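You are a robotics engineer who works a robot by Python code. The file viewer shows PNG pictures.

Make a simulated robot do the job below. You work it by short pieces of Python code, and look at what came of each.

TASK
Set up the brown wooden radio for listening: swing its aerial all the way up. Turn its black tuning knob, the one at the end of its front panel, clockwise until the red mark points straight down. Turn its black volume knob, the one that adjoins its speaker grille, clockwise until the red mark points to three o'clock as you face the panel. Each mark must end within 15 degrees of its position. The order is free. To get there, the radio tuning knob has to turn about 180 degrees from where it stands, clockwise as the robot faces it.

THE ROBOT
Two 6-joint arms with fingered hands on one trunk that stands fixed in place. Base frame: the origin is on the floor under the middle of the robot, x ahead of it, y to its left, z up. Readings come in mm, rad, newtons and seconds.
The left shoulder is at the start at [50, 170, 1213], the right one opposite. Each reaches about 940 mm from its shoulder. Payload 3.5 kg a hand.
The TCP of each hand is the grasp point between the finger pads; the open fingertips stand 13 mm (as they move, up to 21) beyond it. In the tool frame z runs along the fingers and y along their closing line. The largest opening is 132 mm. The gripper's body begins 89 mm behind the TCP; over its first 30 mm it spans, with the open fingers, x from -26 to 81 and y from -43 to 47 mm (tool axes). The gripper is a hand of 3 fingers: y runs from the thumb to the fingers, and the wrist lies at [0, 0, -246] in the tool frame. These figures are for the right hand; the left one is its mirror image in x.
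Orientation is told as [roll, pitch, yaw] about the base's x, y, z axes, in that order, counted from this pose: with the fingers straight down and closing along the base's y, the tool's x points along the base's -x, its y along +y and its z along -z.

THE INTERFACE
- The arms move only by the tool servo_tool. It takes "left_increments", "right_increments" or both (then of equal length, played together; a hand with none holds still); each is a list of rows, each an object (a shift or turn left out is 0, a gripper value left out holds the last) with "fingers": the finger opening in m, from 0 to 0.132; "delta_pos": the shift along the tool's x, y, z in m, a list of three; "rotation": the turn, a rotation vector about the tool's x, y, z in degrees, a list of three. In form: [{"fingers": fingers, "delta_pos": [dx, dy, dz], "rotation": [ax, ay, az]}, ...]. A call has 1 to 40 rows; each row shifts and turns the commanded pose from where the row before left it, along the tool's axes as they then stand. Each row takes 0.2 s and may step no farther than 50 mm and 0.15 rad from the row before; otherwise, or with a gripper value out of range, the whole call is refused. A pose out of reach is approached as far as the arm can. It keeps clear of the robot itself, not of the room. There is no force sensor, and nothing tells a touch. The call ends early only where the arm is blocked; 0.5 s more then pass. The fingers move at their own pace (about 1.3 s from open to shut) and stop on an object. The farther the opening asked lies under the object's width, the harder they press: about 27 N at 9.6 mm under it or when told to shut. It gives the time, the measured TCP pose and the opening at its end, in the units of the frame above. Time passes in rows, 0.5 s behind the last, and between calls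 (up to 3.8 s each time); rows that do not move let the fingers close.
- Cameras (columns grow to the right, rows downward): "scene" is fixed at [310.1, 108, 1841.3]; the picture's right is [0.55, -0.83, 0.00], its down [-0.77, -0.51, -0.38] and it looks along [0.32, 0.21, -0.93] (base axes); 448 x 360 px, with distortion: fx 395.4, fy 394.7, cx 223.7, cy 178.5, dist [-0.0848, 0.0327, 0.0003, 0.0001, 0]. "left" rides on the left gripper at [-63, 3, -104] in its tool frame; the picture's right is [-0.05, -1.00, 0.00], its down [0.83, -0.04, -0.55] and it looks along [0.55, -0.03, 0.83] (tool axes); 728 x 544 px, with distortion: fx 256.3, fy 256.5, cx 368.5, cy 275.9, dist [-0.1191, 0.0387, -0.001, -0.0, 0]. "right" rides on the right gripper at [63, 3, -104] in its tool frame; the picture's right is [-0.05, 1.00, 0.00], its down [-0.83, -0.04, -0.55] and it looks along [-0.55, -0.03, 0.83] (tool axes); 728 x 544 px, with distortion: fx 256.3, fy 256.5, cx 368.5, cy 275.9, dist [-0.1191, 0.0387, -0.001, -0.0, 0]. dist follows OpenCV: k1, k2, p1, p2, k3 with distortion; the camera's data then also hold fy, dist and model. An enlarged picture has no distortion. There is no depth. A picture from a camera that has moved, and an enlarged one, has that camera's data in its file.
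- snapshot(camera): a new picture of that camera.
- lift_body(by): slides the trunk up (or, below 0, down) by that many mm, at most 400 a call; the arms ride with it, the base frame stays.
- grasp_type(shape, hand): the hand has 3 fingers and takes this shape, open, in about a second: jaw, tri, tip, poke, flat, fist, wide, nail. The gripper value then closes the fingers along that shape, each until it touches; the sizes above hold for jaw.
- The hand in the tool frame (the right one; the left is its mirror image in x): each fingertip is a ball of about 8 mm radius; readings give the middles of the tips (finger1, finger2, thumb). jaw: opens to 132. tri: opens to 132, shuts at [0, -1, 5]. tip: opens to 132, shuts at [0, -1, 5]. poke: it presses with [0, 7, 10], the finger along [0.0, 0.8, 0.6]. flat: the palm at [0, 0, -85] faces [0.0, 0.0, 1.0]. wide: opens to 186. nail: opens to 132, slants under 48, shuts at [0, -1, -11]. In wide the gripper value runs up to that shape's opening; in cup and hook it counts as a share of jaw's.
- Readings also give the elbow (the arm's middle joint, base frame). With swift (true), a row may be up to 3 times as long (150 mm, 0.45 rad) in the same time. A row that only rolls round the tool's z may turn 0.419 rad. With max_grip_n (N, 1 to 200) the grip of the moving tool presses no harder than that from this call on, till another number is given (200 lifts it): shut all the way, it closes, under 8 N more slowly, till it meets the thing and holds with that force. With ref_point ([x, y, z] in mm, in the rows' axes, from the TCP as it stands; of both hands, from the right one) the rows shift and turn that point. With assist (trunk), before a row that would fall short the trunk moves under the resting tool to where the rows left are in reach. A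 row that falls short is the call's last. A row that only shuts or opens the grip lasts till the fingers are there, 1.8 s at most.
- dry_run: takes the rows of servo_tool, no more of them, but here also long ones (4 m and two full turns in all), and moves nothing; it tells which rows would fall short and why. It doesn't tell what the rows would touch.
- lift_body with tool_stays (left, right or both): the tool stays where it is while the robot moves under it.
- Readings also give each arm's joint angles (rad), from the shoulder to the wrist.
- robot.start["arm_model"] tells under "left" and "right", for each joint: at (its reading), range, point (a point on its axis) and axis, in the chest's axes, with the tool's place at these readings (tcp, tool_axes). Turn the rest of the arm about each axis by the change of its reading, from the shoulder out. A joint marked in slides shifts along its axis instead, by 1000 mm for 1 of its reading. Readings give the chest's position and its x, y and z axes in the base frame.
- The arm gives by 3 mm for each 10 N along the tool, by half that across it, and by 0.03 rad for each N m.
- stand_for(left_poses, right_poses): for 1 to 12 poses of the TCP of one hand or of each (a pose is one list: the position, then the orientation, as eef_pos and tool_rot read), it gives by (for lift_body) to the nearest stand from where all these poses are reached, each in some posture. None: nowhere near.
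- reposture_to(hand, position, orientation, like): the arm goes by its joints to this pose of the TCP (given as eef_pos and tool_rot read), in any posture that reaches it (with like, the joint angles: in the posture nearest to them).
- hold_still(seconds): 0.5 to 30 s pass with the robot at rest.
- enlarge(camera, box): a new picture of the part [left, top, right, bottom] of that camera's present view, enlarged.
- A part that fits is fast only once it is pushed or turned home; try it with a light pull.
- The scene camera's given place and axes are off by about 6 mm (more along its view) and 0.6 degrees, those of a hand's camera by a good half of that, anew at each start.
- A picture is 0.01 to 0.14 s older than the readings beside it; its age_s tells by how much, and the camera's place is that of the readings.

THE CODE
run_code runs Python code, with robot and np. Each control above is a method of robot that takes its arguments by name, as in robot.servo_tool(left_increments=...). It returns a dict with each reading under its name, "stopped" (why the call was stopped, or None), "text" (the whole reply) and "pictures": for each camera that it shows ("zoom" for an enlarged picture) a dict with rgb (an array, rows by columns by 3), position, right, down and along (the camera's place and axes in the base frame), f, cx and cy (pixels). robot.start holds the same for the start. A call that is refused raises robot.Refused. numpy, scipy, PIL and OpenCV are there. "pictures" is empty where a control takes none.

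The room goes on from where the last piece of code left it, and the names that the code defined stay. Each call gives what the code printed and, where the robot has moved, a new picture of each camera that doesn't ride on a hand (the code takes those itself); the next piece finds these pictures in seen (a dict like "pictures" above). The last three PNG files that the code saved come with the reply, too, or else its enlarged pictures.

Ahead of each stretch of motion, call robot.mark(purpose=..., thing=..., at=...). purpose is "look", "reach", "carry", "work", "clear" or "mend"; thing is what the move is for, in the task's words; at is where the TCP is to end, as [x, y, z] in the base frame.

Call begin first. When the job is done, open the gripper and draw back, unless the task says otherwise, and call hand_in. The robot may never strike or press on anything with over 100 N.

Request:
begin()

```text
The code runs in /workdir/runs/start0.
time_s: 0.0
left_eef_pos: [432.1, 513.4, 1207.6]
left_tool_rot: [0.0, 0.001, -0.001]
left_width: 131.8
left_shape: jaw
left_fingertips: [[-12.2, 74.3, 4.7], [11.7, 74.1, 4.3], [0.4, -75.3, 3.9]]
left_joint angles: [0.731, 2.012, 0.0, 0.147, 0.0, -2.011, 0.84]
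left_elbow: [365.4, 453.1, 1411.6]
right_eef_pos: [577.8, -11.0, 1208.6]
right_tool_rot: [0.0, 0.0, 0.0]
right_width: 132.0
right_shape: jaw
right_fingertips: [[12.5, 74.0, 5.1], [-12.3, 73.9, 4.9], [-0.6, -74.7, 3.7]]
right_joint angles: [-0.291, 1.986, 0.0, 0.18, 0.0, -1.986, -1.279]
right_elbow: [487.5, -39.1, 1414.4]
trunk travel left (down, up): [-698.0, 12.0]
chest position: [1.1, 0.2, 1211.7]
chest axes: [[1.0, 0.0, -0.0008], [0.0, 1.0, -0.0006], [0.0008, 0.0006, 1.0]]
at 0 s; pictures: scene
```

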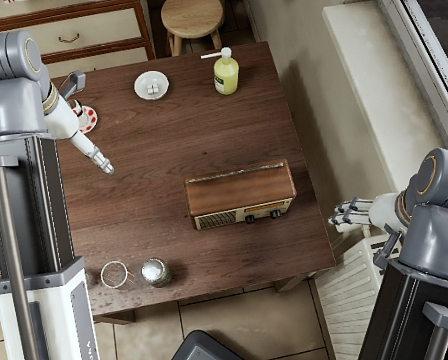

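```python
import numpy as np, json
from PIL import Image
print(robot.start.keys())
print(robot.start['text'] if 'text' in robot.start else '')
print(json.dumps(robot.start['arm_model'],default=lambda o:o.tolist()))
for k,v in robot.start['pictures']['scene'].items():
    if k!='rgb': print(k,v)
z=robot.enlarge(camera='scene',box=[175,140,310,248])
print(z['text'])
Image.fromarray(z['pictures']['zoom']['rgb']).save('z.png')
for c in ['left','right']:
    r=robot.snapshot(camera=c)
    Image.fromarray(r['pictures'][c]['rgb']).save(c+'.png')
    print({k:v for k,v in r['pictures'][c].items() if k!='rgb'})
```

```text
dict_keys(['stopped', 'text', 'time_s', 'left_eef_pos', 'left_tool_rot', 'left_width', 'left_shape', 'left_fingertips', 'left_joint angles', 'left_elbow', 'right_eef_pos', 'right_tool_rot', 'right_width', 'right_shape', 'right_fingertips', 'right_joint angles', 'right_elbow', 'trunk travel left (down, up)', 'chest position', 'chest axes', 'pictures', 'arm_model'])
time_s: 0.0
left_eef_pos: [432.1, 513.4, 1207.6]
left_tool_rot: [0.0, 0.001, -0.001]
left_width: 131.8
left_shape: jaw
left_fingertips: [[-12.2, 74.3, 4.7], [11.7, 74.1, 4.3], [0.4, -75.3, 3.9]]
left_joint angles: [0.731, 2.012, 0.0, 0.147, 0.0, -2.011, 0.84]
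left_elbow: [365.4, 453.1, 1411.6]
right_eef_pos: [577.8, -11.0, 1208.6]
right_tool_rot: [0.0, 0.0, 0.0]
right_width: 132.0
right_shape: jaw
right_fingertips: [[12.5, 74.0, 5.1], [-12.3, 73.9, 4.9], [-0.6, -74.7, 3.7]]
right_joint angles: [-0.291, 1.986, 0.0, 0.18, 0.0, -1.986, -1.279]
right_elbow: [487.5, -39.1, 1414.4]
trunk travel left (down, up): [-698.0, 12.0]
chest position: [1.1, 0.2, 1211.7]
chest axes: [[1.0, 0.0, -0.0008], [0.0, 1.0, -0.0006], [0.0008, 0.0006, 1.0]]
{"left": {"at": [0.73199, 2.01184, 0.0, 0.14626, 0.0, -2.0101, 0.83881], "range": [[-1.8675, 1.8675], [0.66323, 2.40855], [0.0, 0.0], [0.0, 0.27925], [-2.86234, 2.86234], [-2.00713, 2.00713], [-3.00197, 3.00197]], "point": [[49.1, 169.3, -129.1], [49.0, 169.2, 0.9], [250.7, 350.5, 129.3], [362.4, 450.9, 200.4], [362.4, 450.9, 200.4], [429.7, 511.3, 243.2], [429.8, 511.4, 178.2]], "axis": [[-0.0008, -0.0006, 1.0], [0.6683, -0.7439, 0.0001], [0.0, 0.0, 0.0], [0.6723, 0.6041, 0.4279], [-0.6723, -0.6041, -0.4279], [0.6684, -0.7438, 0.0], [-0.0022, -0.0019, 1.0]], "slides": [false, false, false, true, false, false, false], "tcp": [430.2, 511.7, -3.2], "tool_axes": [[-1.0, 0.0, -0.0022], [0.0, 1.0, 0.0019], [0.0022, 0.0019, -1.0]]}, "right": {"at": [-0.29112, 1.98566, 0.0, 0.18029, 0.0, -1.98584, -1.27968], "range": [[-1.8675, 1.8675], [0.66323, 2.40855], [0.0, 0.0], [0.0, 0.27925], [-2.86234, 2.86234], [-2.00713, 2.00713], [-3.00197, 3.00197]], "point": [[49.1, -170.7, -129.3], [49.0, -170.8, 0.7], [311.9, -92.0, 121.9], [487.5, -39.5, 202.8], [487.5, -39.5, 202.8], [575.1, -13.2, 243.2], [575.2, -13.2, 178.2]], "axis": [[0.0008, 0.0006, -1.0], [0.2871, -0.9579, -0.0004], [0.0, 0.0, 0.0], [0.8763, 0.2624, 0.404], [0.8763, 0.2624, 0.404], [0.287, -0.9579, -0.0004], [0.0008, 0.0006, -1.0]], "slides": [false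, false, false, true, false, false, false], "tcp": [575.3, -13.1, -3.1], "tool_axes": [[-1.0, 0.0001, -0.0008], [0.0001, 1.0, 0.0006], [0.0008, 0.0006, -1.0]]}}
position [ 310.1  108.  1841.3]
right [ 0.5504 -0.8349  0.    ]
down [-0.773  -0.5096 -0.3778]
along [ 0.3155  0.2079 -0.9259]
f 395.4
cx 223.7
cy 178.5
fy 394.7
dist [-0.0848  0.0327  0.0003  0.0001  0.    ]
model radial
age_s 0.053
3.29 times; it has an f, cx and cy of its own
{'position': array([ 494.3,  517.3, 1310.4]), 'right': array([ 5.160e-02, -9.987e-01,  4.000e-04]), 'down': array([-0.8306, -0.0427,  0.5552]), 'along': array([-0.5545, -0.029 , -0.8316]), 'f': 256.3, 'cx': 368.5, 'cy': 275.9, 'fy': 256.5, 'dist': array([-0.1191,  0.0387, -0.001 , -0.    ,  0.    ]), 'model': 'radial', 'age_s': 0.019}
{'position': array([ 513.9,   -9.5, 1310.7]), 'right': array([ 5.200e-02,  9.986e-01, -2.000e-04]), 'down': array([ 0.8314, -0.0432,  0.554 ]), 'along': array([ 0.5532, -0.029 , -0.8326]), 'f': 256.3, 'cx': 368.5, 'cy': 275.9, 'fy': 256.5, 'dist': array([-0.1191,  0.0387, -0.001 , -0.    ,  0.    ]), 'model': 'radial', 'age_s': 0.046}
at 0 s; pictures: z.png, left.png, right.png
```

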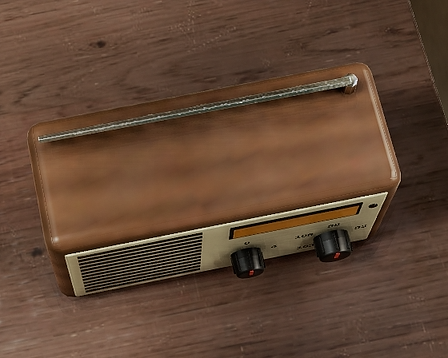

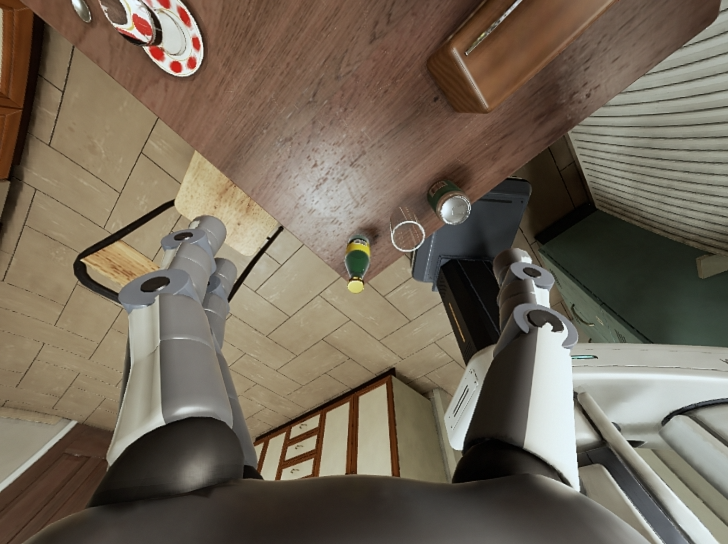

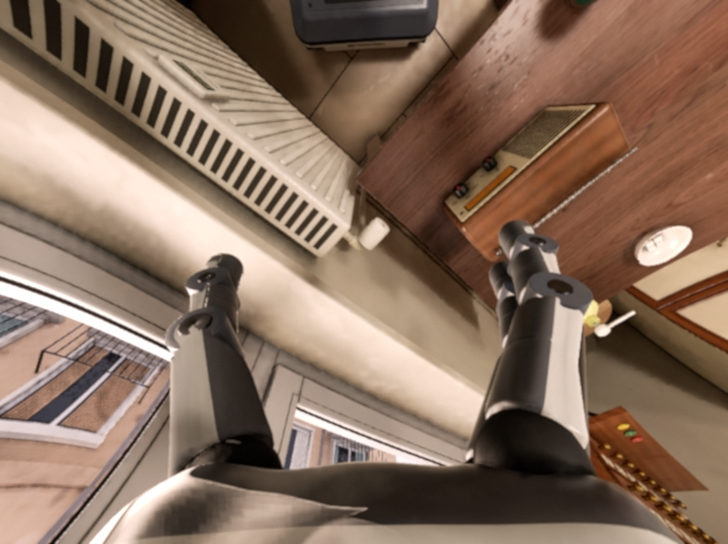

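```python
import cv2
from scipy.spatial.transform import Rotation as Rot
np.set_printoptions(precision=3,suppress=True)
def ray(p,u,v):
    f=p['f']; fy=p.get('fy',f)
    if 'dist' in p and p['dist'] is not None and np.any(p['dist']):
        K=np.array([[f,0,p['cx']],[0,fy,p['cy']],[0,0,1.]])
        xy=cv2.undistortPointsIter(np.array([[[u,v]]],float),K,np.array(p['dist'],float),None,None,(3,100,1e-9))[0,0]
    else: xy=[(u-p['cx'])/f,(v-p['cy'])/fy]
    d=np.array(p['along'])+xy[0]*np.array(p['right'])+xy[1]*np.array(p['down'])
    return np.array(p['position'],float),d/np.linalg.norm(d)
def proj(p,X):
    d=np.array(X,float)-p['position']
    x,y,z=d@p['right'],d@p['down'],d@p['along']
    x/=z;y/=z
    if 'dist' in p and p['dist'] is not None:
        k1,k2,p1,p2,k3=p['dist']; r2=x*x+y*y; s=1+k1*r2+k2*r2*r2+k3*r2**3
        x,y=x*s+2*p1*x*y+p2*(r2+2*x*x),y*s+p1*(r2+2*y*y)+2*p2*x*y
    return np.array([p['cx']+p['f']*x,p['cy']+p.get('fy',p['f'])*y])
def tri(*obs):
    A=np.zeros((3,3));b=np.zeros(3);rs=[]
    for p,u,v in obs:
        o,d=ray(p,u,v);M=np.eye(3)-np.outer(d,d);A+=M;b+=M@o;rs.append((o,M))
    X=np.linalg.solve(A,b)
    return X,[round(float(np.linalg.norm(M@(X-o))),1) for o,M in rs]
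def onplane(p,u,v,P0,n):
    o,d=ray(p,u,v);t=((np.array(P0)-o)@n)/(d@n);return o+t*d
def onz(p,u,v,z): return onplane(p,u,v,[0,0,z],np.array([0,0,1.]))
def zoom(cam,box,name,scale=1):
    p=robot.enlarge(camera=cam,box=box)['pictures']['zoom']
    im=Image.fromarray(p['rgb'])
    if scale!=1: im=im.resize((im.width*scale,im.height*scale),Image.LANCZOS)
    im.save(name); return p
Z0=z['pictures']['zoom']
print({k:v for k,v in Z0.items() if k!='rgb'})
ZR=zoom('right',[430,85,650,265],'zr.png')
ZL=zoom('left',[410,0,630,165],'zl.png')
ZS=zoom('scene',[228,180,303,240],'zs.png',2)
print(ZR['rgb'].shape,ZS['rgb'].shape)
```

```text
{'position': array([ 310.1,  108. , 1841.3]), 'right': array([ 0.55 , -0.835,  0.   ]), 'down': array([-0.773, -0.51 , -0.378]), 'along': array([ 0.316,  0.208, -0.926]), 'f': 1301.8, 'cx': 161.4, 'cy': 127.6, 'age_s': 0.053}
(543, 728, 3) (358, 448, 3)
at 0 s; pictures: zr.png, zl.png, zs.png
```

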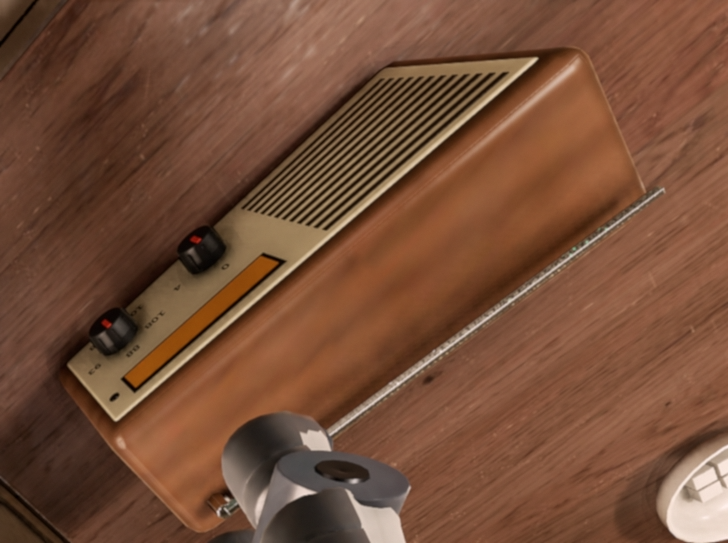

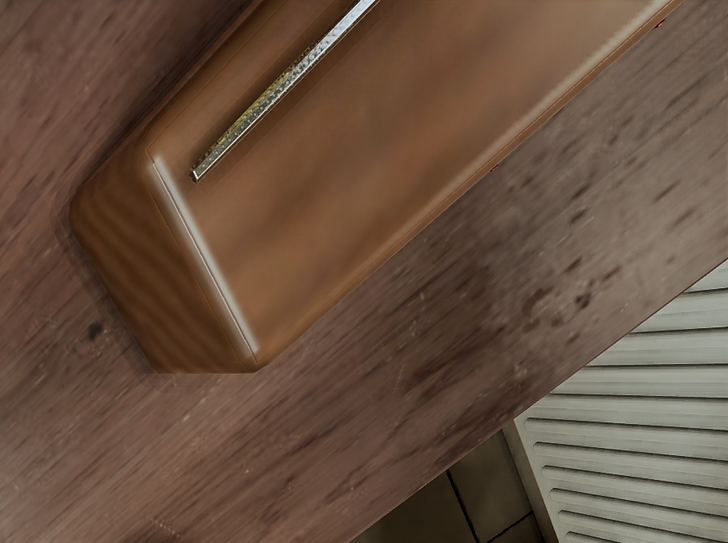

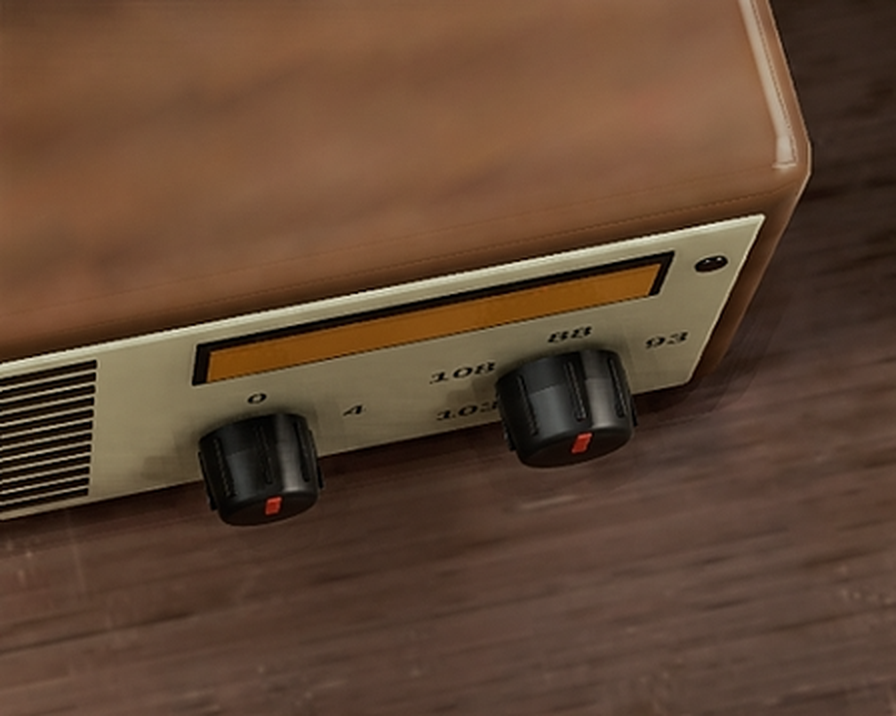

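```python
ZA=zoom('scene',[235,145,310,205],'za.png',2)
ZB=zoom('scene',[175,170,250,230],'zb.png',2)
ZK=zoom('right',[435,140,535,215],'zk.png')
```

```text
at 0 s; pictures: za.png, zb.png, zk.png
```

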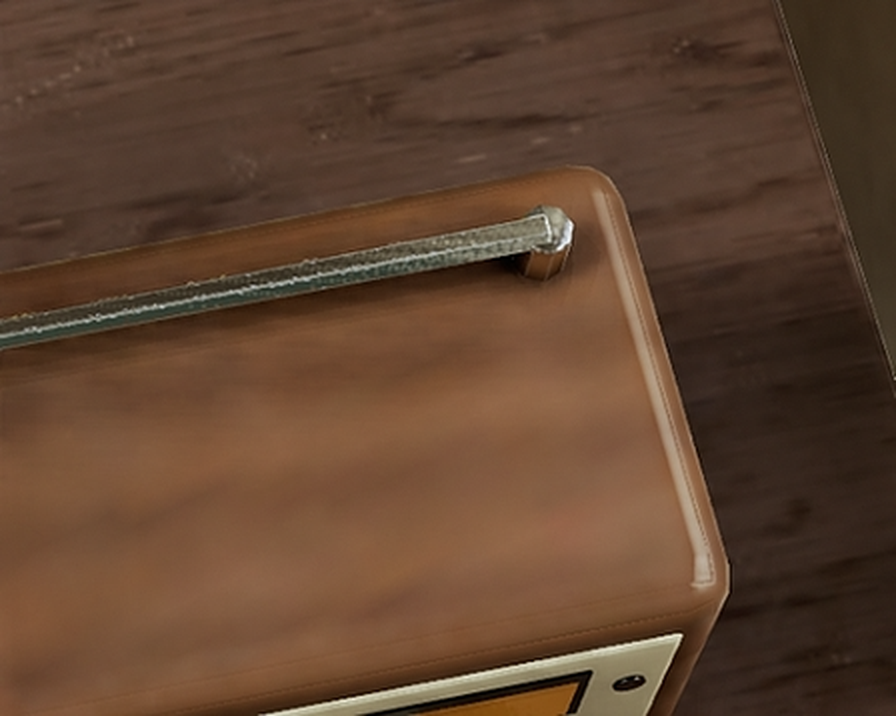

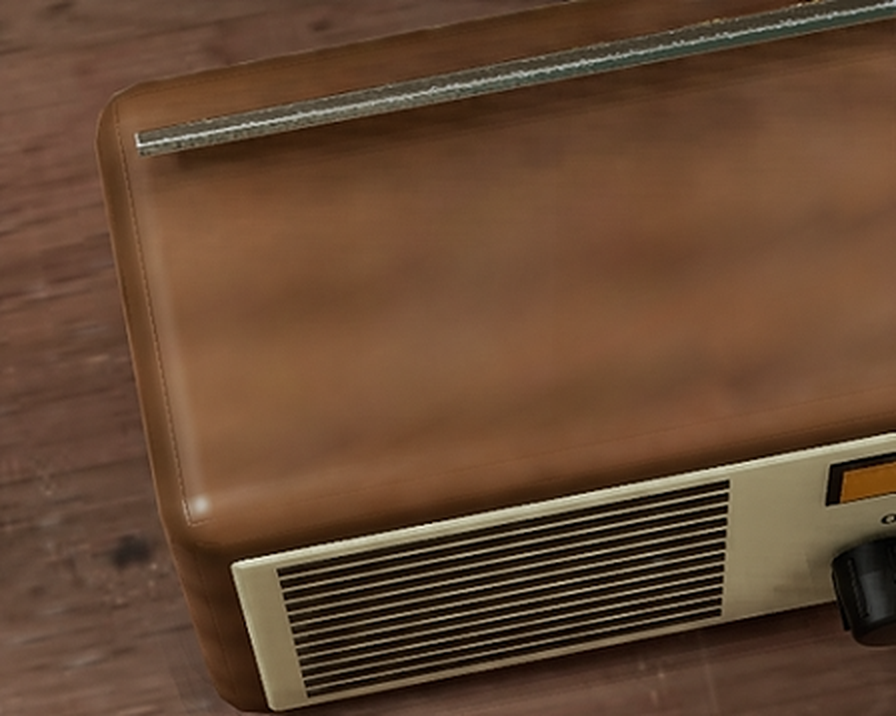

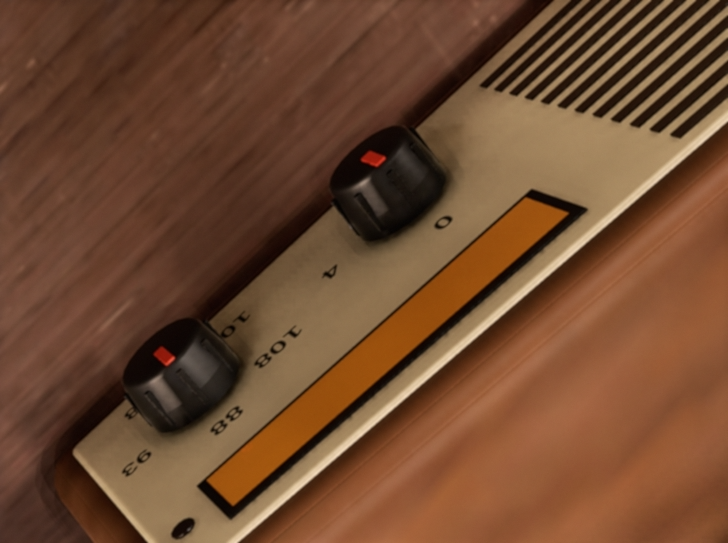

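```python
def s2(p,u,v): return (p,(u-.5)/2,(v-.5)/2)
F={
'tunemark':[s2(ZS,581,443),(ZK,164,355)],
'volmark':[s2(ZS,273.5,506),(ZK,373,158)],
'led':[s2(ZS,711,263),(ZK,183,528)],
'dialTR':[s2(ZS,674,252),(ZK,231,519)],
'dialBR':[s2(ZS,659,294),(ZK,198,486)],
'dialTL':[s2(ZS,196,344),(ZK,587,209)],
'dialBL':[s2(ZS,193,385),(ZK,532,189)],
'0':[s2(ZS,257,398),(ZK,444,222)],
'88':[s2(ZS,570,334),(ZK,227,420)],
'panTL':[s2(ZB,232,564),(ZR,537,58)],
'panTR':[s2(ZS,765,215),(ZR,116,421)],
'panBR':[s2(ZS,692,384),(ZK,73,453)],
'panBL':[s2(ZB,272,711),(ZR,388,68)],
'tip':[s2(ZB,138,144),(ZR,663,190),(ZL,194,176)],
'tip2':[(ZR,663,190),(ZL,194,176)],
'tip3':[s2(ZB,138,144),(ZL,194,176)],
'piv':[s2(ZA,552,228),(ZR,228,508)],
}
P={}
for k,o in F.items():
    P[k],e=tri(*o);print(k,P[k],e)
```

```text
tunemark [646.127 156.846 814.508] [1.5, 1.5]
volmark [596.761 208.123 809.562] [1.9, 1.9]
led [678.99  151.045 868.458] [1.1, 1.1]
dialTR [671.773 158.359 882.24 ] [1.3, 1.3]
dialBR [671.227 157.615 856.519] [1.4, 1.4]
dialTL [600.18  234.73  874.445] [1.7, 1.7]
dialBL [599.68  233.69  848.501] [1.9, 1.9]
0 [610.611 222.48  828.917] [1.8, 1.8]
88 [659.917 170.737 834.895] [1.4, 1.4]
panTL [510.738 328.66  878.762] [2.2, 2.2]
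panTR [685.501 145.663 892.857] [1.1, 1.1]
panBR [684.622 143.847 779.807] [1.8, 1.8]
panBL [510.391 326.547 765.099] [2.7, 2.7]
tip [569.55  395.403 905.606] [3.4, 3.0, 2.0]
tip2 [569.842 397.411 906.6  ] [1.6, 1.6]
tip3 [570.344 394.561 897.206] [0.4, 0.4]
piv [737.001 213.782 921.544] [0.9, 0.9]
at 0 s; pictures: none, as the robot has not moved
```

```python
C1=zoom('scene',[280,225,355,285],'c1.png',2)
C2=zoom('right',[330,130,451,220],'c2.png')
C3=zoom('left',[607,0,728,90],'c3.png')
```

```text
at 0 s; pictures: c1.png, c2.png, c3.png
```

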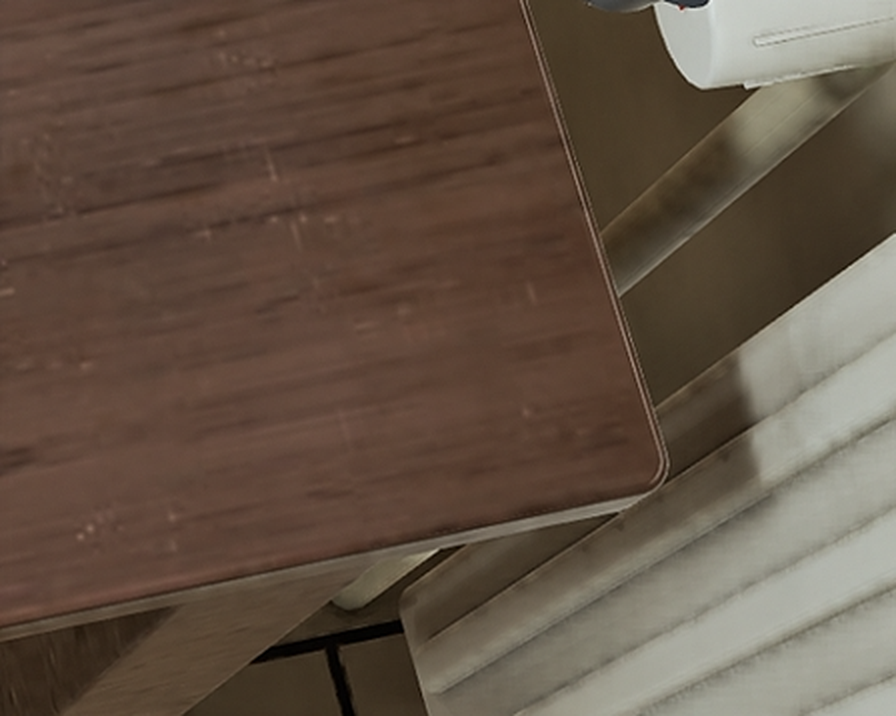

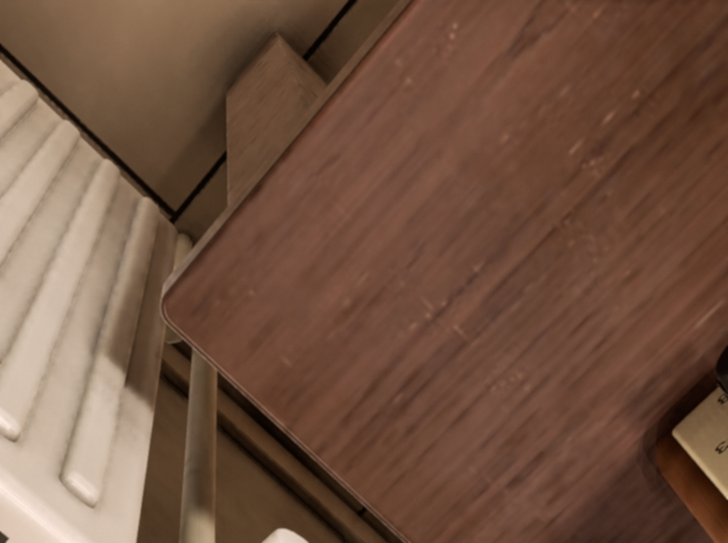

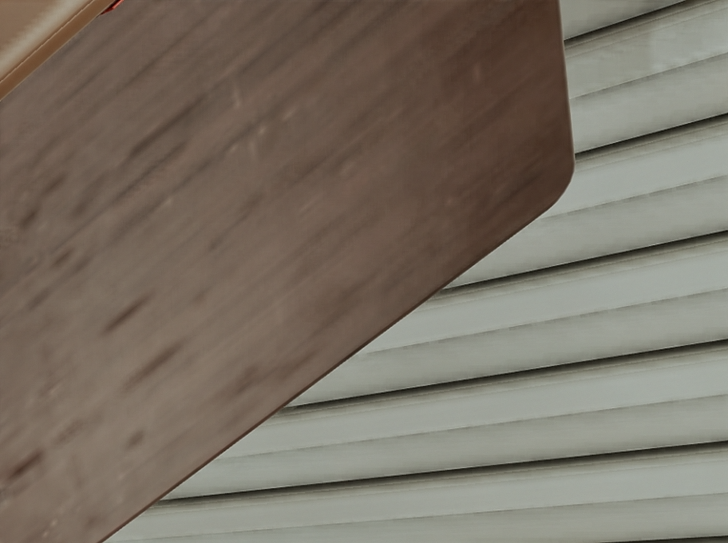

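```python
C4=zoom('scene',[98,240,173,300],'c4.png',2)
C5=zoom('left',[370,170,491,260],'c5.png')
C6=zoom('right',[570,210,728,345],'c6.png')
```

```text
at 0 s; pictures: c4.png, c5.png, c6.png
```

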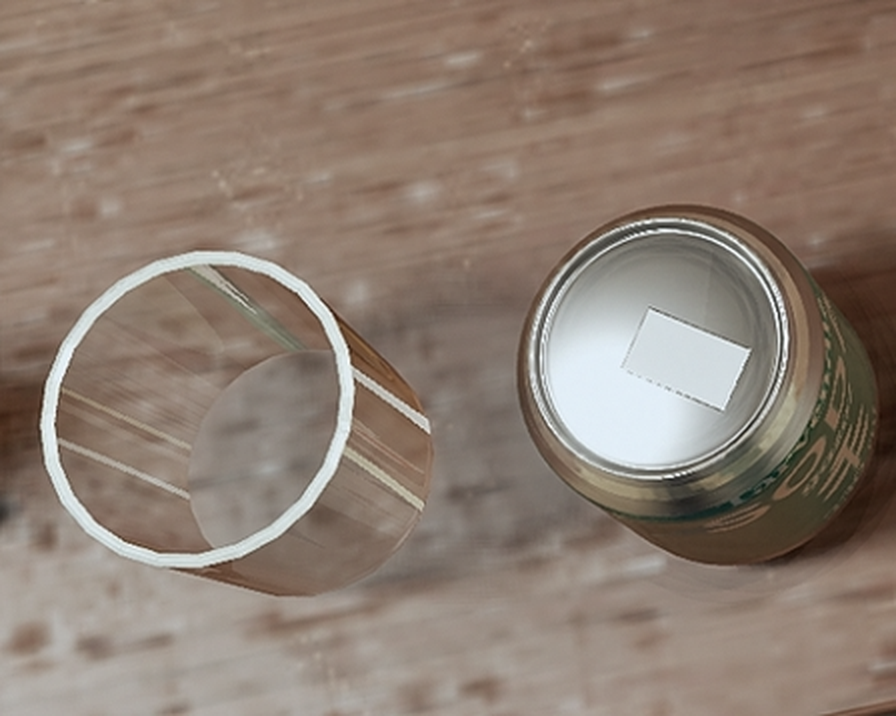

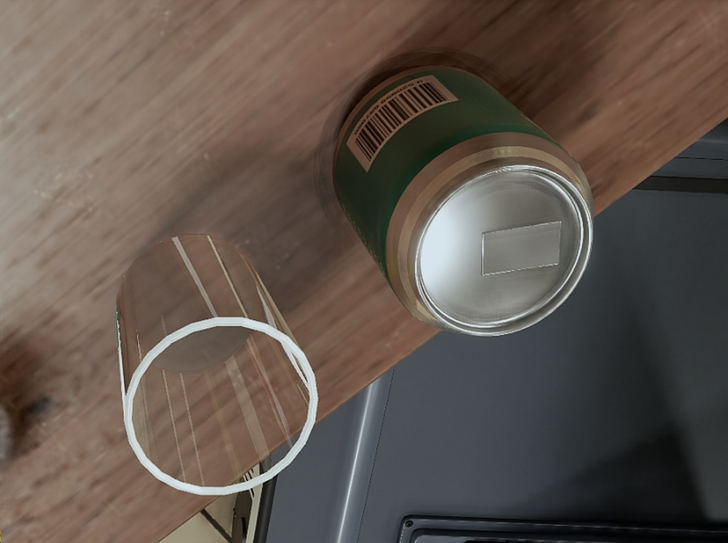

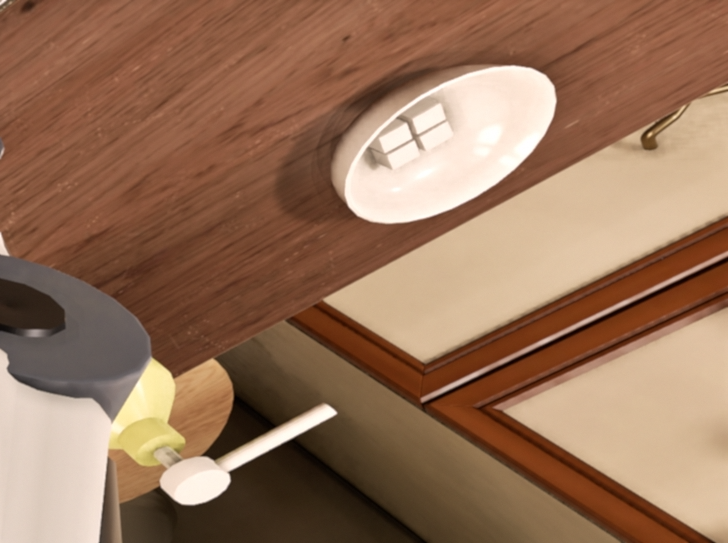

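```python
from scipy.optimize import least_squares
for p in (Z0,ZS,ZA,ZB,C1,C4): p['cam']='scene'
for p in (ZR,ZK,C2,C6): p['cam']='right'
for p in (ZL,C3,C5): p['cam']='left'
OBS={k:list(v) for k,v in F.items() if k not in('tip2','tip3')}
OBS.update({
'tcorner':[s2(C1,662,484),(C2,163,307),(C3,567,192)],
'scr1':[s2(C1,270,162),(C2,459,330),(C3,238,97)],
'scr2':[s2(C1,298,232),(C2,428,305),(C3,291,115)],
'knot1':[s2(ZB,128,551),(ZL,95,330)],
'knot2':[(Z0,101,44),(ZR,428,380)],
'can':[s2(C4,659,346),(C5,504,250)],
'glass':[s2(C4,197,408),(C5,221,406)],
})
CAMS=['scene','left','right']
def corr(p,c):
    q=dict(p);B=np.array([p['right'],p['down'],p['along']]).T
    q['position']=np.array(p['position'])+B@c[:3]
    B2=B@Rot.from_rotvec(np.radians(c[3:])).as_matrix()
    q['right'],q['down'],q['along']=B2.T
    return q
def ba(OBS,extra=None):
    names=list(OBS)
    x0=np.concatenate([np.zeros(18),[np.radians(43.7)]]+[tri(*OBS[k])[0] for k in names])
    def unpack(x):
        return {c:x[6*i:6*i+6] for i,c in enumerate(CAMS)},x[18],{k:x[19+3*i:22+3*i] for i,k in enumerate(names)}
    def res(x):
        C,yaw,X=unpack(x);r=[]
        r+=list(C['scene']/[4,4,6,.4,.4,.4])+list(C['left']/[2,2,3,.22,.22,.22])+list(C['right']/[2,2,3,.22,.22,.22])
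        for k in names:
            for p,u,v in OBS[k]:
                q=corr(p,C[p['cam']]);dist=np.linalg.norm(X[k]-q['position'])
                sig=max(1.2,(0.7 if k in('tcorner','knot1','knot2','piv','tip','can','glass','scr1','scr2') else 0.25)*p['f']/dist)
                r+=list((proj(q,X[k])-[u,v])/sig)
        h=np.array([np.cos(yaw),np.sin(yaw),0]);rr=np.array([np.sin(yaw),-np.cos(yaw),0]);up=np.array([0,0,1.])
        def same(ks,ax,s=.3):
            for k in ks[1:]: r.append((X[k]-X[ks[0]])@ax/s)
        same(['panTL','panTR'],up);same(['panBL','panBR'],up);same(['panTL','panBL'],rr);same(['panTR','panBR'],rr)
        same(['panTL','panTR','panBL','panBR'],h);same(['dialTL','dialTR','dialBL','dialBR'],h);same(['0','88'],h)
        same(['dialTL','dialTR'],up);same(['dialBL','dialBR'],up);same(['dialTL','dialBL'],rr);same(['dialTR','dialBR'],rr)
        same(['tcorner','scr1','scr2','knot1','knot2'],up,1);same(['tip','piv'],h,1)
        if extra: r+=extra(C,yaw,X)
        return np.array(r)
    s=least_squares(res,x0,loss='soft_l1')
    C,yaw,X=unpack(s.x)
    print('cost',s.cost,len(s.fun),'yaw',np.degrees(yaw))
    for c in C:print(c,C[c])
    return C,yaw,X,s
C,yaw,X,s=ba(OBS)
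h=np.array([np.cos(yaw),np.sin(yaw),0]);rr=np.array([np.sin(yaw),-np.cos(yaw),0]);up=np.array([0,0,1.])
for k in X: print(k,X[k],'  r,h:',round((X[k]-X['panBL'])@rr,1),round((X[k]-X['panBL'])@h,1))
```

```text
cost 38.60662755451272 134 yaw 45.0904325344253
scene [ 0.399 -0.473  2.369  0.254 -0.393 -0.119]
left [ 0.036 -0.648 -0.113  0.006  0.011  0.157]
right [-0.06  -0.374 -2.361  0.026  0.403  0.005]
tunemark [649.818 166.383 801.148]   r,h: 218.8 -20.8
volmark [597.987 217.21  801.576]   r,h: 146.2 -21.4
led [684.117 160.675 854.597]   r,h: 247.1 -0.7
dialTR [676.418 167.81  869.677]   r,h: 236.6 -1.0
dialBR [676.402 167.723 841.737]   r,h: 236.7 -1.1
dialTL [600.881 243.024 869.651]   r,h: 130.0 -1.1
dialBL [600.83  242.952 841.713]   r,h: 130.0 -1.2
0 [612.074 231.842 821.099]   r,h: 145.8 -1.1
88 [663.703 180.395 822.617]   r,h: 218.7 -1.1
panTL [509.596 335.629 878.714]   r,h: -0.0 0.0
panTR [691.148 154.813 878.738]   r,h: 256.2 0.2
panBR [691.081 154.549 760.96 ]   r,h: 256.4 -0.1
panBL [509.583 335.594 760.981]   r,h: 0.0 0.0
tip [567.543 398.351 912.467]   r,h: -3.3 85.4
piv [742.115 223.978 913.015]   r,h: 243.5 85.1
tcorner [638.113 -38.709 744.287]   r,h: 355.3 -174.3
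scr1 [652.476  73.644 744.385]   r,h: 286.1 -84.6
scr2 [647.748  60.286 750.175]   r,h: 292.2 -97.4
knot1 [525.596 390.239 744.603]   r,h: -27.2 50.0
knot2 [724.08  457.973 744.183]   r,h: 65.5 238.1
can [347.028 348.042 859.151]   r,h: -123.9 -105.9
glass [282.413 426.421 843.085]   r,h: -225.0 -96.1
at 0 s; pictures: none, as the robot has not moved
```

```python
R0=np.diag([-1.,1,-1])
def Rof(rpy): return Rot.from_euler('xyz',rpy).as_matrix()@R0
def rpyof(R): return Rot.from_matrix(R@R0.T).as_euler('xyz')
st=robot.start
r=robot.snapshot(camera='right');PR0=r['pictures']['right'];PR0['cam']='right'
print(r.keys())
T=np.array(st['right_eef_pos']);Rr=Rof(st['right_tool_rot'])
def tool_pt(p,u,v,x,T,R):
    Y=onplane(p,u,v,T+R[:,0]*x,R[:,0]);return R.T@(Y-T)
for n,(u,v,x) in dict(th_d=(201,277,9),th_m=(195,322,11),f_d=(537,241,21),f_m=(560,286,23),th_base_out=(170,470,0),th_base_in=(280,460,0),f_base_out=(590,470,12),f_base_in=(470,455,12),th_out=(168,345,0),f_out=(590,310,12)).items():
    print(n,tool_pt(PR0,u,v,x,T,Rr))
for t in st['right_fingertips']: print(proj(PR0,T+Rr@np.array(t)))
H1=zoom('scene',[320,160,448,262],'h1.png',2)
H2=zoom('scene',[20,60,148,185],'h2.png',2)
H3=zoom('scene',[290,0,448,360],'h3.png',2)
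```

```text
dict_keys(['stopped', 'text', 'taken', 'pictures'])
th_d [  9.    -73.68  -14.785]
th_m [ 11.    -57.473 -45.087]
f_d [ 21.     62.383 -18.983]
f_m [ 23.     51.036 -49.561]
th_base_out [  0.    -47.217 -82.487]
th_base_in [  0.    -22.011 -80.046]
f_base_out [ 12.     36.947 -87.324]
f_base_in [ 12.     17.218 -84.06 ]
th_out [  0.    -73.547 -44.988]
f_out [ 12.     66.076 -48.022]
[527.428 233.874]
[514.312 277.622]
[225.792 272.483]
at 0 s; pictures: h1.png, h2.png, h3.png
```

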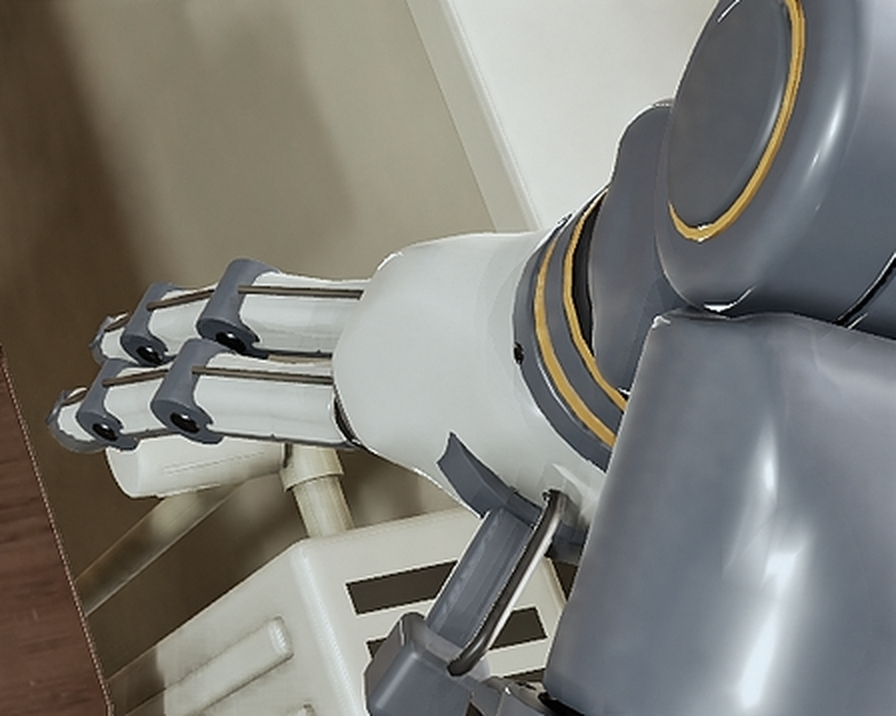

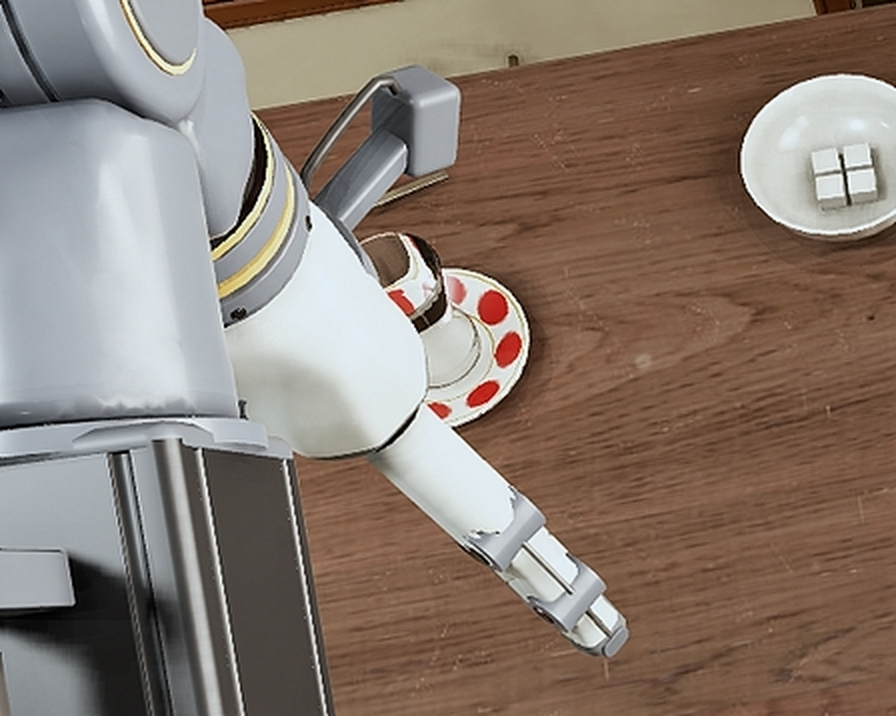

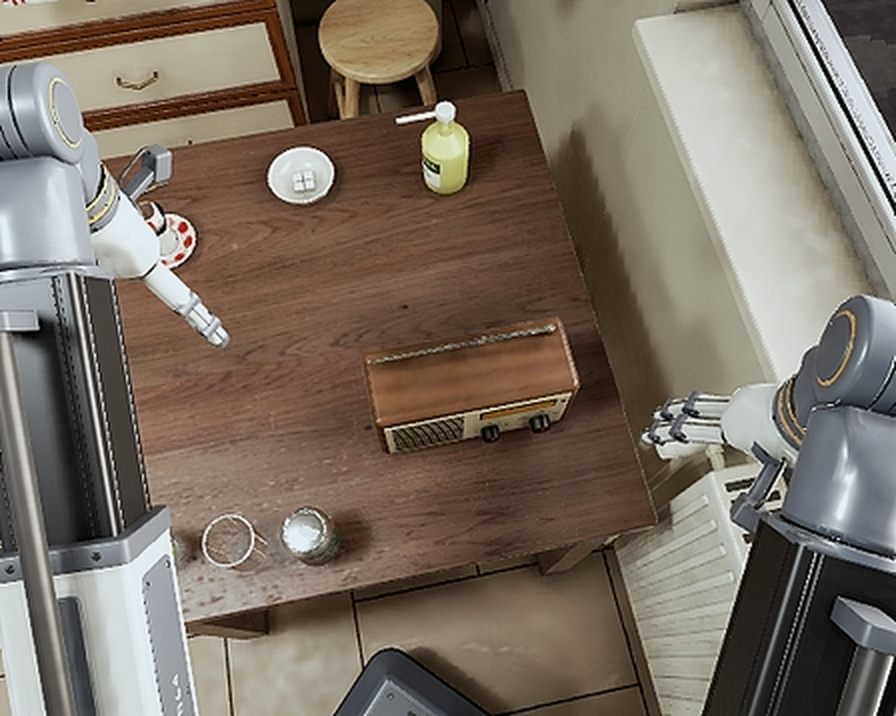

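```python
for p in (H1,H2,H3): p['cam']='scene'
def cc(p): return corr(p,C[p['cam']])
def rh(Y): return np.array([(Y-X['panBL'])@rr,(Y-X['panBL'])@h,Y[2]])
Y,e=tri((cc(H1),151,270),(cc(PR0),350,228));print('radiator corner',Y,rh(Y),e)
# sill edge: 2D intersection in the r-z plane
def rz(p,u,v):
    o,d=ray(p,u,v);return np.array([(o-X['panBL'])@rr,o[2]]),np.array([d@rr,d[2]])
for a,b in [((350,100),(0,70)),((350,100),(300,262)),((350,100),(470,390))]:
    o1,d1=rz(cc(H3),*a);o2,d2=rz(cc(PR0),*b);t=np.linalg.solve(np.array([d1,-d2]).T,o2-o1);print('sill',o1+t[0]*d1)
AM=st['arm_model']
CH=np.array(st['chest position']);CA=np.array(st['chest axes']).T
def fk(side,q,ch=None,pts=False):
    m=AM[side];Rm=np.eye(3);t=np.zeros(3);out=[]
    for i in range(7):
        a=np.array(m['axis'][i]);p=np.array(m['point'][i]);dq=q[i]-m['at'][i]
        if np.linalg.norm(a)>0:
            a=a/np.linalg.norm(a)
            if m['slides'][i]: t=t+Rm@(a*dq*1000)
            else:
                Ri=Rot.from_rotvec(a*dq).as_matrix();t=t+Rm@(p-Ri@p);Rm=Rm@Ri
        out.append(Rm@p+t)
    ch=CH if ch is None else ch
    P_=ch+CA@(Rm@np.array(m['tcp'])+t);R_=CA@Rm@np.array(m['tool_axes']).T
    return (P_,R_,[ch+CA@o for o in out]) if pts else (P_,R_)
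def ik(side,P_,R_,q0,ch=None):
    idx=[0,1,3,4,5,6]
    def f(x):
        q=np.zeros(7);q[idx]=x;p,Rm=fk(side,q,ch)
        return np.concatenate([(p-P_)/100,Rot.from_matrix(Rm@R_.T).as_rotvec()])
    s=least_squares(f,np.array(q0)[idx]);q=np.zeros(7);q[idx]=s.x;return q
print(fk('right',st['right_joint angles']),fk('left',st['left_joint angles']))
def Rknob(phi,bx=0,by=0):
    # tool z along h, +x at clock angle phi; wrist tilted toward +x by bx, toward +y by by
    B=np.array([up,np.cross(h,up),h]).T
    B=Rot.from_rotvec(h*np.radians(phi)).as_matrix()@B
    return B@Rot.from_rotvec(np.radians([by,-bx,0])).as_matrix()
KT=X['tunemark']+h*8-up*9;KV=X['volmark']+h*8-up*8
print(KT,KV,Rknob(0,10,0),Rknob(0,0,10))
for dz in (0,-200):
  for q0 in ([-.3,1,0,.15,1,1,0],[-.3,1,0,.15,-1,1,0],[-.3,1,0,.15,2,-1,0],[-.3,1,0,.15,-2,-1,0]):
    q=q0;L=[]
    for phi in (-90,0,90):
        q=ik('right',KT,Rknob(phi,5,0),q,CH+[0,0,dz]);L.append(q.round(2))
    print(dz,*L)
```

```text
radiator corner [703.474 -51.393 860.736] [ 410.527 -137.187  860.736] [1.3, 1.3]
sill [465.603 991.53 ]
sill [530.62  867.817]
sill [ 429.984 1059.303]
(array([ 576.126,  -13.052, 1208.217]), array([[-1.   ,  0.001,  0.   ],
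       [ 0.001,  1.   ,  0.   ],
       [-0.   ,  0.   , -1.   ]])) (array([ 431.97 ,  511.82 , 1208.247]), array([[-1.   , -0.   ,  0.001],
       [-0.   ,  1.   ,  0.001],
       [-0.001,  0.001, -1.   ]]))
[655.465 172.049 792.148] [603.635 222.876 793.576] [[ 0.123  0.708  0.695]
 [ 0.123 -0.706  0.697]
 [ 0.985  0.    -0.174]] [[ 0.     0.82   0.572]
 [ 0.    -0.572  0.82 ]
 [ 1.     0.     0.   ]]
0 [-0.42  0.83  0.    0.2  -0.41  0.79  0.3 ] [-0.37  0.86  0.    0.19 -0.65  0.73  2.05] [-0.33  0.84  0.    0.21 -0.74  0.88  3.67]
0 [-0.42  0.83  0.    0.2  -0.41  0.79  0.3 ] [-0.37  0.86  0.    0.19 -0.65  0.73  2.05] [-0.33  0.84  0.    0.21 -0.74  0.88  3.67]
0 [-0.42  0.83  0.    0.2   2.74 -0.79 -2.85] [-0.37  0.86  0.    0.19  2.49 -0.73 -1.09] [-0.33  0.84  0.    0.21  2.4  -0.88  0.53]
0 [-0.42  0.83  0.    0.2  -0.41  0.79  0.3 ] [-0.37  0.86  0.    0.19 -0.65  0.73  2.05] [-0.33  0.84  0.    0.21 -0.74  0.88  3.67]
-200 [-0.42  1.12  0.    0.09 -0.59  0.53  0.53] [-0.37  1.17  0.    0.08 -0.96  0.51  2.43] [-0.33  1.13  0.    0.1  -0.96  0.68  3.98]
-200 [-0.42  1.12  0.    0.09 -0.59  0.53  0.53] [-0.37  1.17  0.    0.08 -0.96  0.51  2.43] [-0.33  1.13  0.    0.1  -0.96  0.68  3.98]
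-200 [-0.42  1.12  0.    0.09  2.55 -0.53 -2.62] [-0.37  1.17  0.    0.08  2.18 -0.51 -0.71] [-0.33  1.13  0.    0.1   2.18 -0.68  0.84]
-200 [-0.42  1.12  0.    0.09 -0.59  0.53  0.53] [-0.37  1.17  0.    0.08 -0.96  0.51  2.43] [-0.33  1.13  0.    0.1  -0.96  0.68  3.98]
at 0 s; pictures: none, as the robot has not moved
```

```python
from scipy.spatial.transform import Slerp
S={k:st[k] for k in st if k not in('pictures','arm_model')}
def upd(r):
    for k in r:
        if k not in('pictures','text'): S[k]=r[k]
    return r
def pose(side): return np.array(S[side+'_eef_pos'],float),Rof(S[side+'_tool_rot'])
def rows_from(start,poses,fingers=None):
    p,R=start;rows=[]
    for i,(p2,R2) in enumerate(poses):
        row={'delta_pos':[float(v) for v in R.T@(p2-p)/1000],'rotation':[float(v) for v in np.degrees(Rot.from_matrix(R.T@R2).as_rotvec())]}
        if fingers is not None:
            f=fingers[i] if hasattr(fingers,'__len__') else fingers
            if f is not None: row['fingers']=float(f)
        rows.append(row);p,R=p2,R2
    return rows
def ease(n,a=0.25):
    t=(np.arange(n)+.5)/n;v=np.minimum(1,np.minimum(t,1-t)/a);v=.25+.75*v;return np.cumsum(v)/v.sum()
def line(a,b,n,e=True):
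    sl=Slerp([0,1],Rot.from_matrix([a[1],b[1]]));ts=ease(n) if e else np.arange(1,n+1)/n
    return [(a[0]+(b[0]-a[0])*t,sl(min(t,1)).as_matrix()) for t in ts]
def maxstep(rows): return max(np.linalg.norm(r['delta_pos'])*1000 for r in rows),max(np.radians(np.linalg.norm(r['rotation'])) for r in rows)
def show(side,poses,every=1):
    q=np.array(S[side+'_joint angles'])
    for i,(p,R) in enumerate(poses):
        q=ik(side,p,R,q,np.array(S['chest position']))
        if i%every==0 or i==len(poses)-1: print(i,q.round(2),'tcp',rh(p).round(),'wrist',rh(p-246*R[:,2]).round())
Rg=Rknob(-50,15)
pre=(KT-Rg[:,2]*95+up*12,Rg)
print(np.degrees(Rot.from_matrix(Rg@pose('right')[1].T).magnitude()))
path=line(pose('right'),pre,22)
rows=rows_from(pose('right'),path,0.046);print(maxstep(rows))
show('right',path)
print(robot.dry_run(right_increments=rows)['text'])
```

```text
118.23298865760455
(np.float64(22.907126821116577), np.float64(0.11522387970574342))
0 [-0.29  1.98  0.    0.18  0.03 -1.96 -1.25] tcp [ 291. -196. 1202.] wrist [ 295. -201. 1448.]
1 [-0.28  1.96  0.    0.17  0.06 -1.93 -1.21] tcp [ 289. -193. 1192.] wrist [ 298. -207. 1437.]
2 [-0.26  1.94  0.    0.16  0.11 -1.89 -1.17] tcp [ 286. -190. 1179.] wrist [ 302. -215. 1423.]
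3 [-0.25  1.92  0.    0.15  0.17 -1.83 -1.11] tcp [ 282. -186. 1163.] wrist [ 305. -224. 1405.]
4 [-0.23  1.88  0.    0.13  0.23 -1.76 -1.06] tcp [ 278. -182. 1144.] wrist [ 308. -236. 1382.]
5 [-0.22  1.84  0.    0.11  0.3  -1.66 -1.  ] tcp [ 272. -177. 1123.] wrist [ 310. -250. 1355.]
6 [-0.2   1.79  0.    0.1   0.36 -1.56 -0.95] tcp [ 267. -172. 1101.] wrist [ 311. -264. 1325.]
7 [-0.19  1.74  0.    0.08  0.43 -1.45 -0.91] tcp [ 262. -166. 1079.] wrist [ 309. -277. 1294.]
8 [-0.18  1.67  0.    0.06  0.5  -1.34 -0.88] tcp [ 257. -161. 1058.] wrist [ 305. -291. 1261.]
9 [-0.17  1.6   0.    0.05  0.57 -1.21 -0.87] tcp [ 252. -156. 1036.] wrist [ 300. -303. 1227.]
10 [-0.17  1.53  0.    0.03  0.65 -1.09 -0.86] tcp [ 246. -151. 1014.] wrist [ 292. -314. 1193.]
11 [-0.18  1.44  0.    0.02  0.75 -0.96 -0.88] tcp [ 241. -146.  993.] wrist [ 283. -324. 1157.]
12 [-0.19  1.36  0.    0.01  0.87 -0.82 -0.93] tcp [ 236. -141.  971.] wrist [ 272. -333. 1120.]
13 [-0.2   1.27  0.    0.01  1.04 -0.7  -1.01] tcp [ 231. -135.  949.] wrist [ 259. -340. 1083.]
14 [-0.23  1.17  0.    0.01  1.26 -0.59 -1.15] tcp [ 226. -130.  927.] wrist [ 244. -346. 1045.]
15 [-0.26  1.08  0.    0.02  1.56 -0.51 -1.37] tcp [ 220. -125.  906.] wrist [ 228. -349. 1007.]
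16 [-0.3   1.    0.    0.03  1.93 -0.47 -1.64] tcp [ 215. -120.  884.] wrist [ 210. -350.  970.]
17 [-0.33  0.93  0.    0.04  2.27 -0.48 -1.89] tcp [ 211. -115.  865.] wrist [ 194. -350.  937.]
18 [-0.37  0.88  0.    0.05  2.52 -0.51 -2.07] tcp [ 207. -112.  850.] wrist [ 179. -348.  910.]
19 [-0.4   0.84  0.    0.07  2.7  -0.55 -2.18] tcp [ 204. -109.  837.] wrist [ 167. -346.  889.]
20 [-0.43  0.82  0.    0.08  2.83 -0.59 -2.25] tcp [ 202. -106.  827.] wrist [ 158. -344.  872.]
21 [-0.45  0.8   0.    0.08  2.91 -0.62 -2.29] tcp [ 200. -105.  820.] wrist [ 151. -342.  861.]
every row is in reach
right fingertips at the last pose, as now bent (base frame): [[610.0, 97.0, 884.0], [618.0, 80.0, 869.0], [545.0, 155.0, 762.0]]
at 0 s; pictures: scene
```

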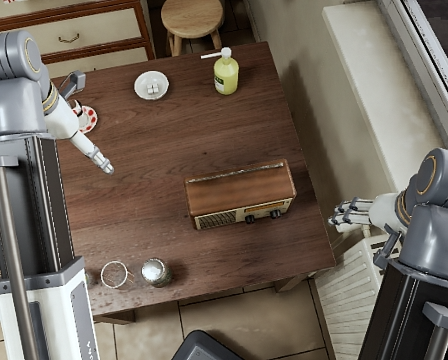

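```python
PIV=X['piv'].copy()
def aer(th,a,rad=170):
    th=np.radians(th);a=np.radians(a)
    d=-rr*np.cos(th)+up*np.sin(th);n=up*np.cos(th)+rr*np.sin(th)
    zt=-n*np.cos(a)+h*np.sin(a)
    return PIV+d*rad,np.array([d,np.cross(zt,d),zt]).T
for dz in (0,-100,-200):
    print('trunk',dz)
    for nm,K in (('T',KT),('V',KV)):
        q=[-.3,1,0,.15,2.5,-.6,-2]
        for phi,back in ((-50,90),(-50,0),(-5,0),(40,0),(40,90)):
            q=ik('right',K-h*back+up*back*.25,Rknob(phi,15),q,CH+[0,0,dz]);print(' ',nm,phi,back,q.round(2))
    q=st['left_joint angles']
    for th,a in ((0,0),(15,10),(30,25),(45,42),(60,58),(75,72),(90,80)):
        q=ik('left',*aer(th,a),q,CH+[0,0,dz]);print('  aer',th,a,q.round(2))
```

```text
trunk 0
  T -50 90 [-0.4   0.8   0.    0.09  2.83 -0.62 -2.24]
  T -50 0 [-0.48  0.87  0.    0.17  2.94 -0.54 -2.3 ]
  T -5 0 [-0.39  0.92  0.    0.17  2.34 -0.51 -1.03]
  T 40 0 [-0.3   0.92  0.    0.19  2.05 -0.74 -0.05]
  T 40 90 [-0.2   0.87  0.    0.12  2.   -0.84 -0.07]
  V -50 90 [-0.6   0.77  0.    0.08  3.16 -0.63 -2.48]
  V -50 0 [-0.64  0.86  0.    0.16  3.24 -0.55 -2.54]
  V -5 0 [-0.54  0.9   0.    0.15  2.64 -0.46 -1.26]
  V 40 0 [-0.44  0.89  0.    0.17  2.24 -0.66 -0.18]
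  V 40 90 [-0.36  0.82  0.    0.09  2.21 -0.75 -0.21]
  aer 0 0 [ 0.3   1.48  0.    0.18  0.   -1.48  0.49]
  aer 15 10 [ 0.16  1.54  0.    0.18 -0.31 -1.55  0.61]
  aer 30 25 [ 0.01  1.54  0.    0.17 -0.67 -1.56  0.67]
  aer 45 42 [-0.12  1.49  0.    0.17 -1.02 -1.53  0.66]
  aer 60 58 [-0.2   1.42  0.    0.16 -1.32 -1.45  0.58]
  aer 75 72 [-0.24  1.37  0.    0.16 -1.54 -1.32  0.44]
  aer 90 80 [-0.26  1.35  0.    0.16 -1.65 -1.23  0.24]
trunk -100
  T -50 90 [-0.4   0.96  0.    0.03  2.74 -0.47 -2.13]
  T -50 0 [-0.48  1.02  0.    0.11  2.87 -0.4  -2.22]
  T -5 0 [-0.39  1.07  0.    0.11  2.1  -0.42 -0.76]
  T 40 0 [-0.3   1.06  0.    0.14  1.9  -0.68  0.15]
  T 40 90 [-0.2   1.03  0.    0.06  1.86 -0.78  0.14]
  V -50 90 [-0.6   0.94  0.    0.01  3.17 -0.47 -2.48]
  V -50 0 [-0.64  1.    0.    0.1   3.27 -0.4  -2.57]
  V -5 0 [-0.54  1.05  0.    0.09  2.42 -0.33 -1.03]
  V 40 0 [-0.44  1.04  0.    0.11  2.07 -0.58  0.03]
  V 40 90 [-0.36  0.99  0.    0.03  2.04 -0.67  0.01]
  aer 0 0 [ 0.3   1.65  0.    0.18  0.   -1.65  0.49]
  aer 15 10 [ 0.16  1.7   0.    0.18 -0.32 -1.7   0.56]
  aer 30 25 [ 0.01  1.7   0.    0.18 -0.67 -1.69  0.57]
  aer 45 42 [-0.12  1.66  0.    0.17 -1.02 -1.62  0.52]
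  aer 60 58 [-0.2   1.59  0.    0.16 -1.3  -1.49  0.41]
  aer 75 72 [-0.24  1.54  0.    0.14 -1.5  -1.33  0.26]
  aer 90 80 [-0.26  1.52  0.    0.15 -1.59 -1.22  0.05]
trunk -200
  T -50 90 [-0.4   1.17  0.   -0.02  2.48 -0.29 -1.85]
  T -50 0 [-0.48  1.19  0.    0.07  2.67 -0.23 -2.02]
  T -5 0 [-0.39  1.25  0.    0.07  1.69 -0.36 -0.31]
  T 40 0 [-0.3   1.23  0.    0.1   1.69 -0.65  0.42]
  T 40 90 [-0.2   1.22  0.    0.02  1.65 -0.74  0.42]
  V -50 90 [-0.6   1.15  0.   -0.04  3.19 -0.25 -2.51]
  V -50 0 [-0.64  1.18  0.    0.05  3.37 -0.23 -2.68]
  V -5 0 [-0.54  1.23  0.    0.05  1.88 -0.23 -0.46]
  V 40 0 [-0.44  1.22  0.    0.07  1.8  -0.52  0.35]
  V 40 90 [-0.36  1.2   0.   -0.02  1.77 -0.6   0.34]
  aer 0 0 [ 0.3   1.81  0.    0.2   0.   -1.81  0.49]
  aer 15 10 [ 0.16  1.86  0.    0.2  -0.33 -1.86  0.51]
  aer 30 25 [ 0.01  1.86  0.    0.2  -0.69 -1.82  0.47]
  aer 45 42 [-0.12  1.82  0.    0.19 -1.03 -1.7   0.37]
  aer 60 58 [-0.2   1.76  0.    0.17 -1.29 -1.54  0.24]
  aer 75 72 [-0.24  1.72  0.    0.15 -1.45 -1.34  0.08]
  aer 90 80 [-0.26  1.69  0.    0.15 -1.53 -1.23 -0.13]
at 0 s; pictures: none, as the robot has not moved
```

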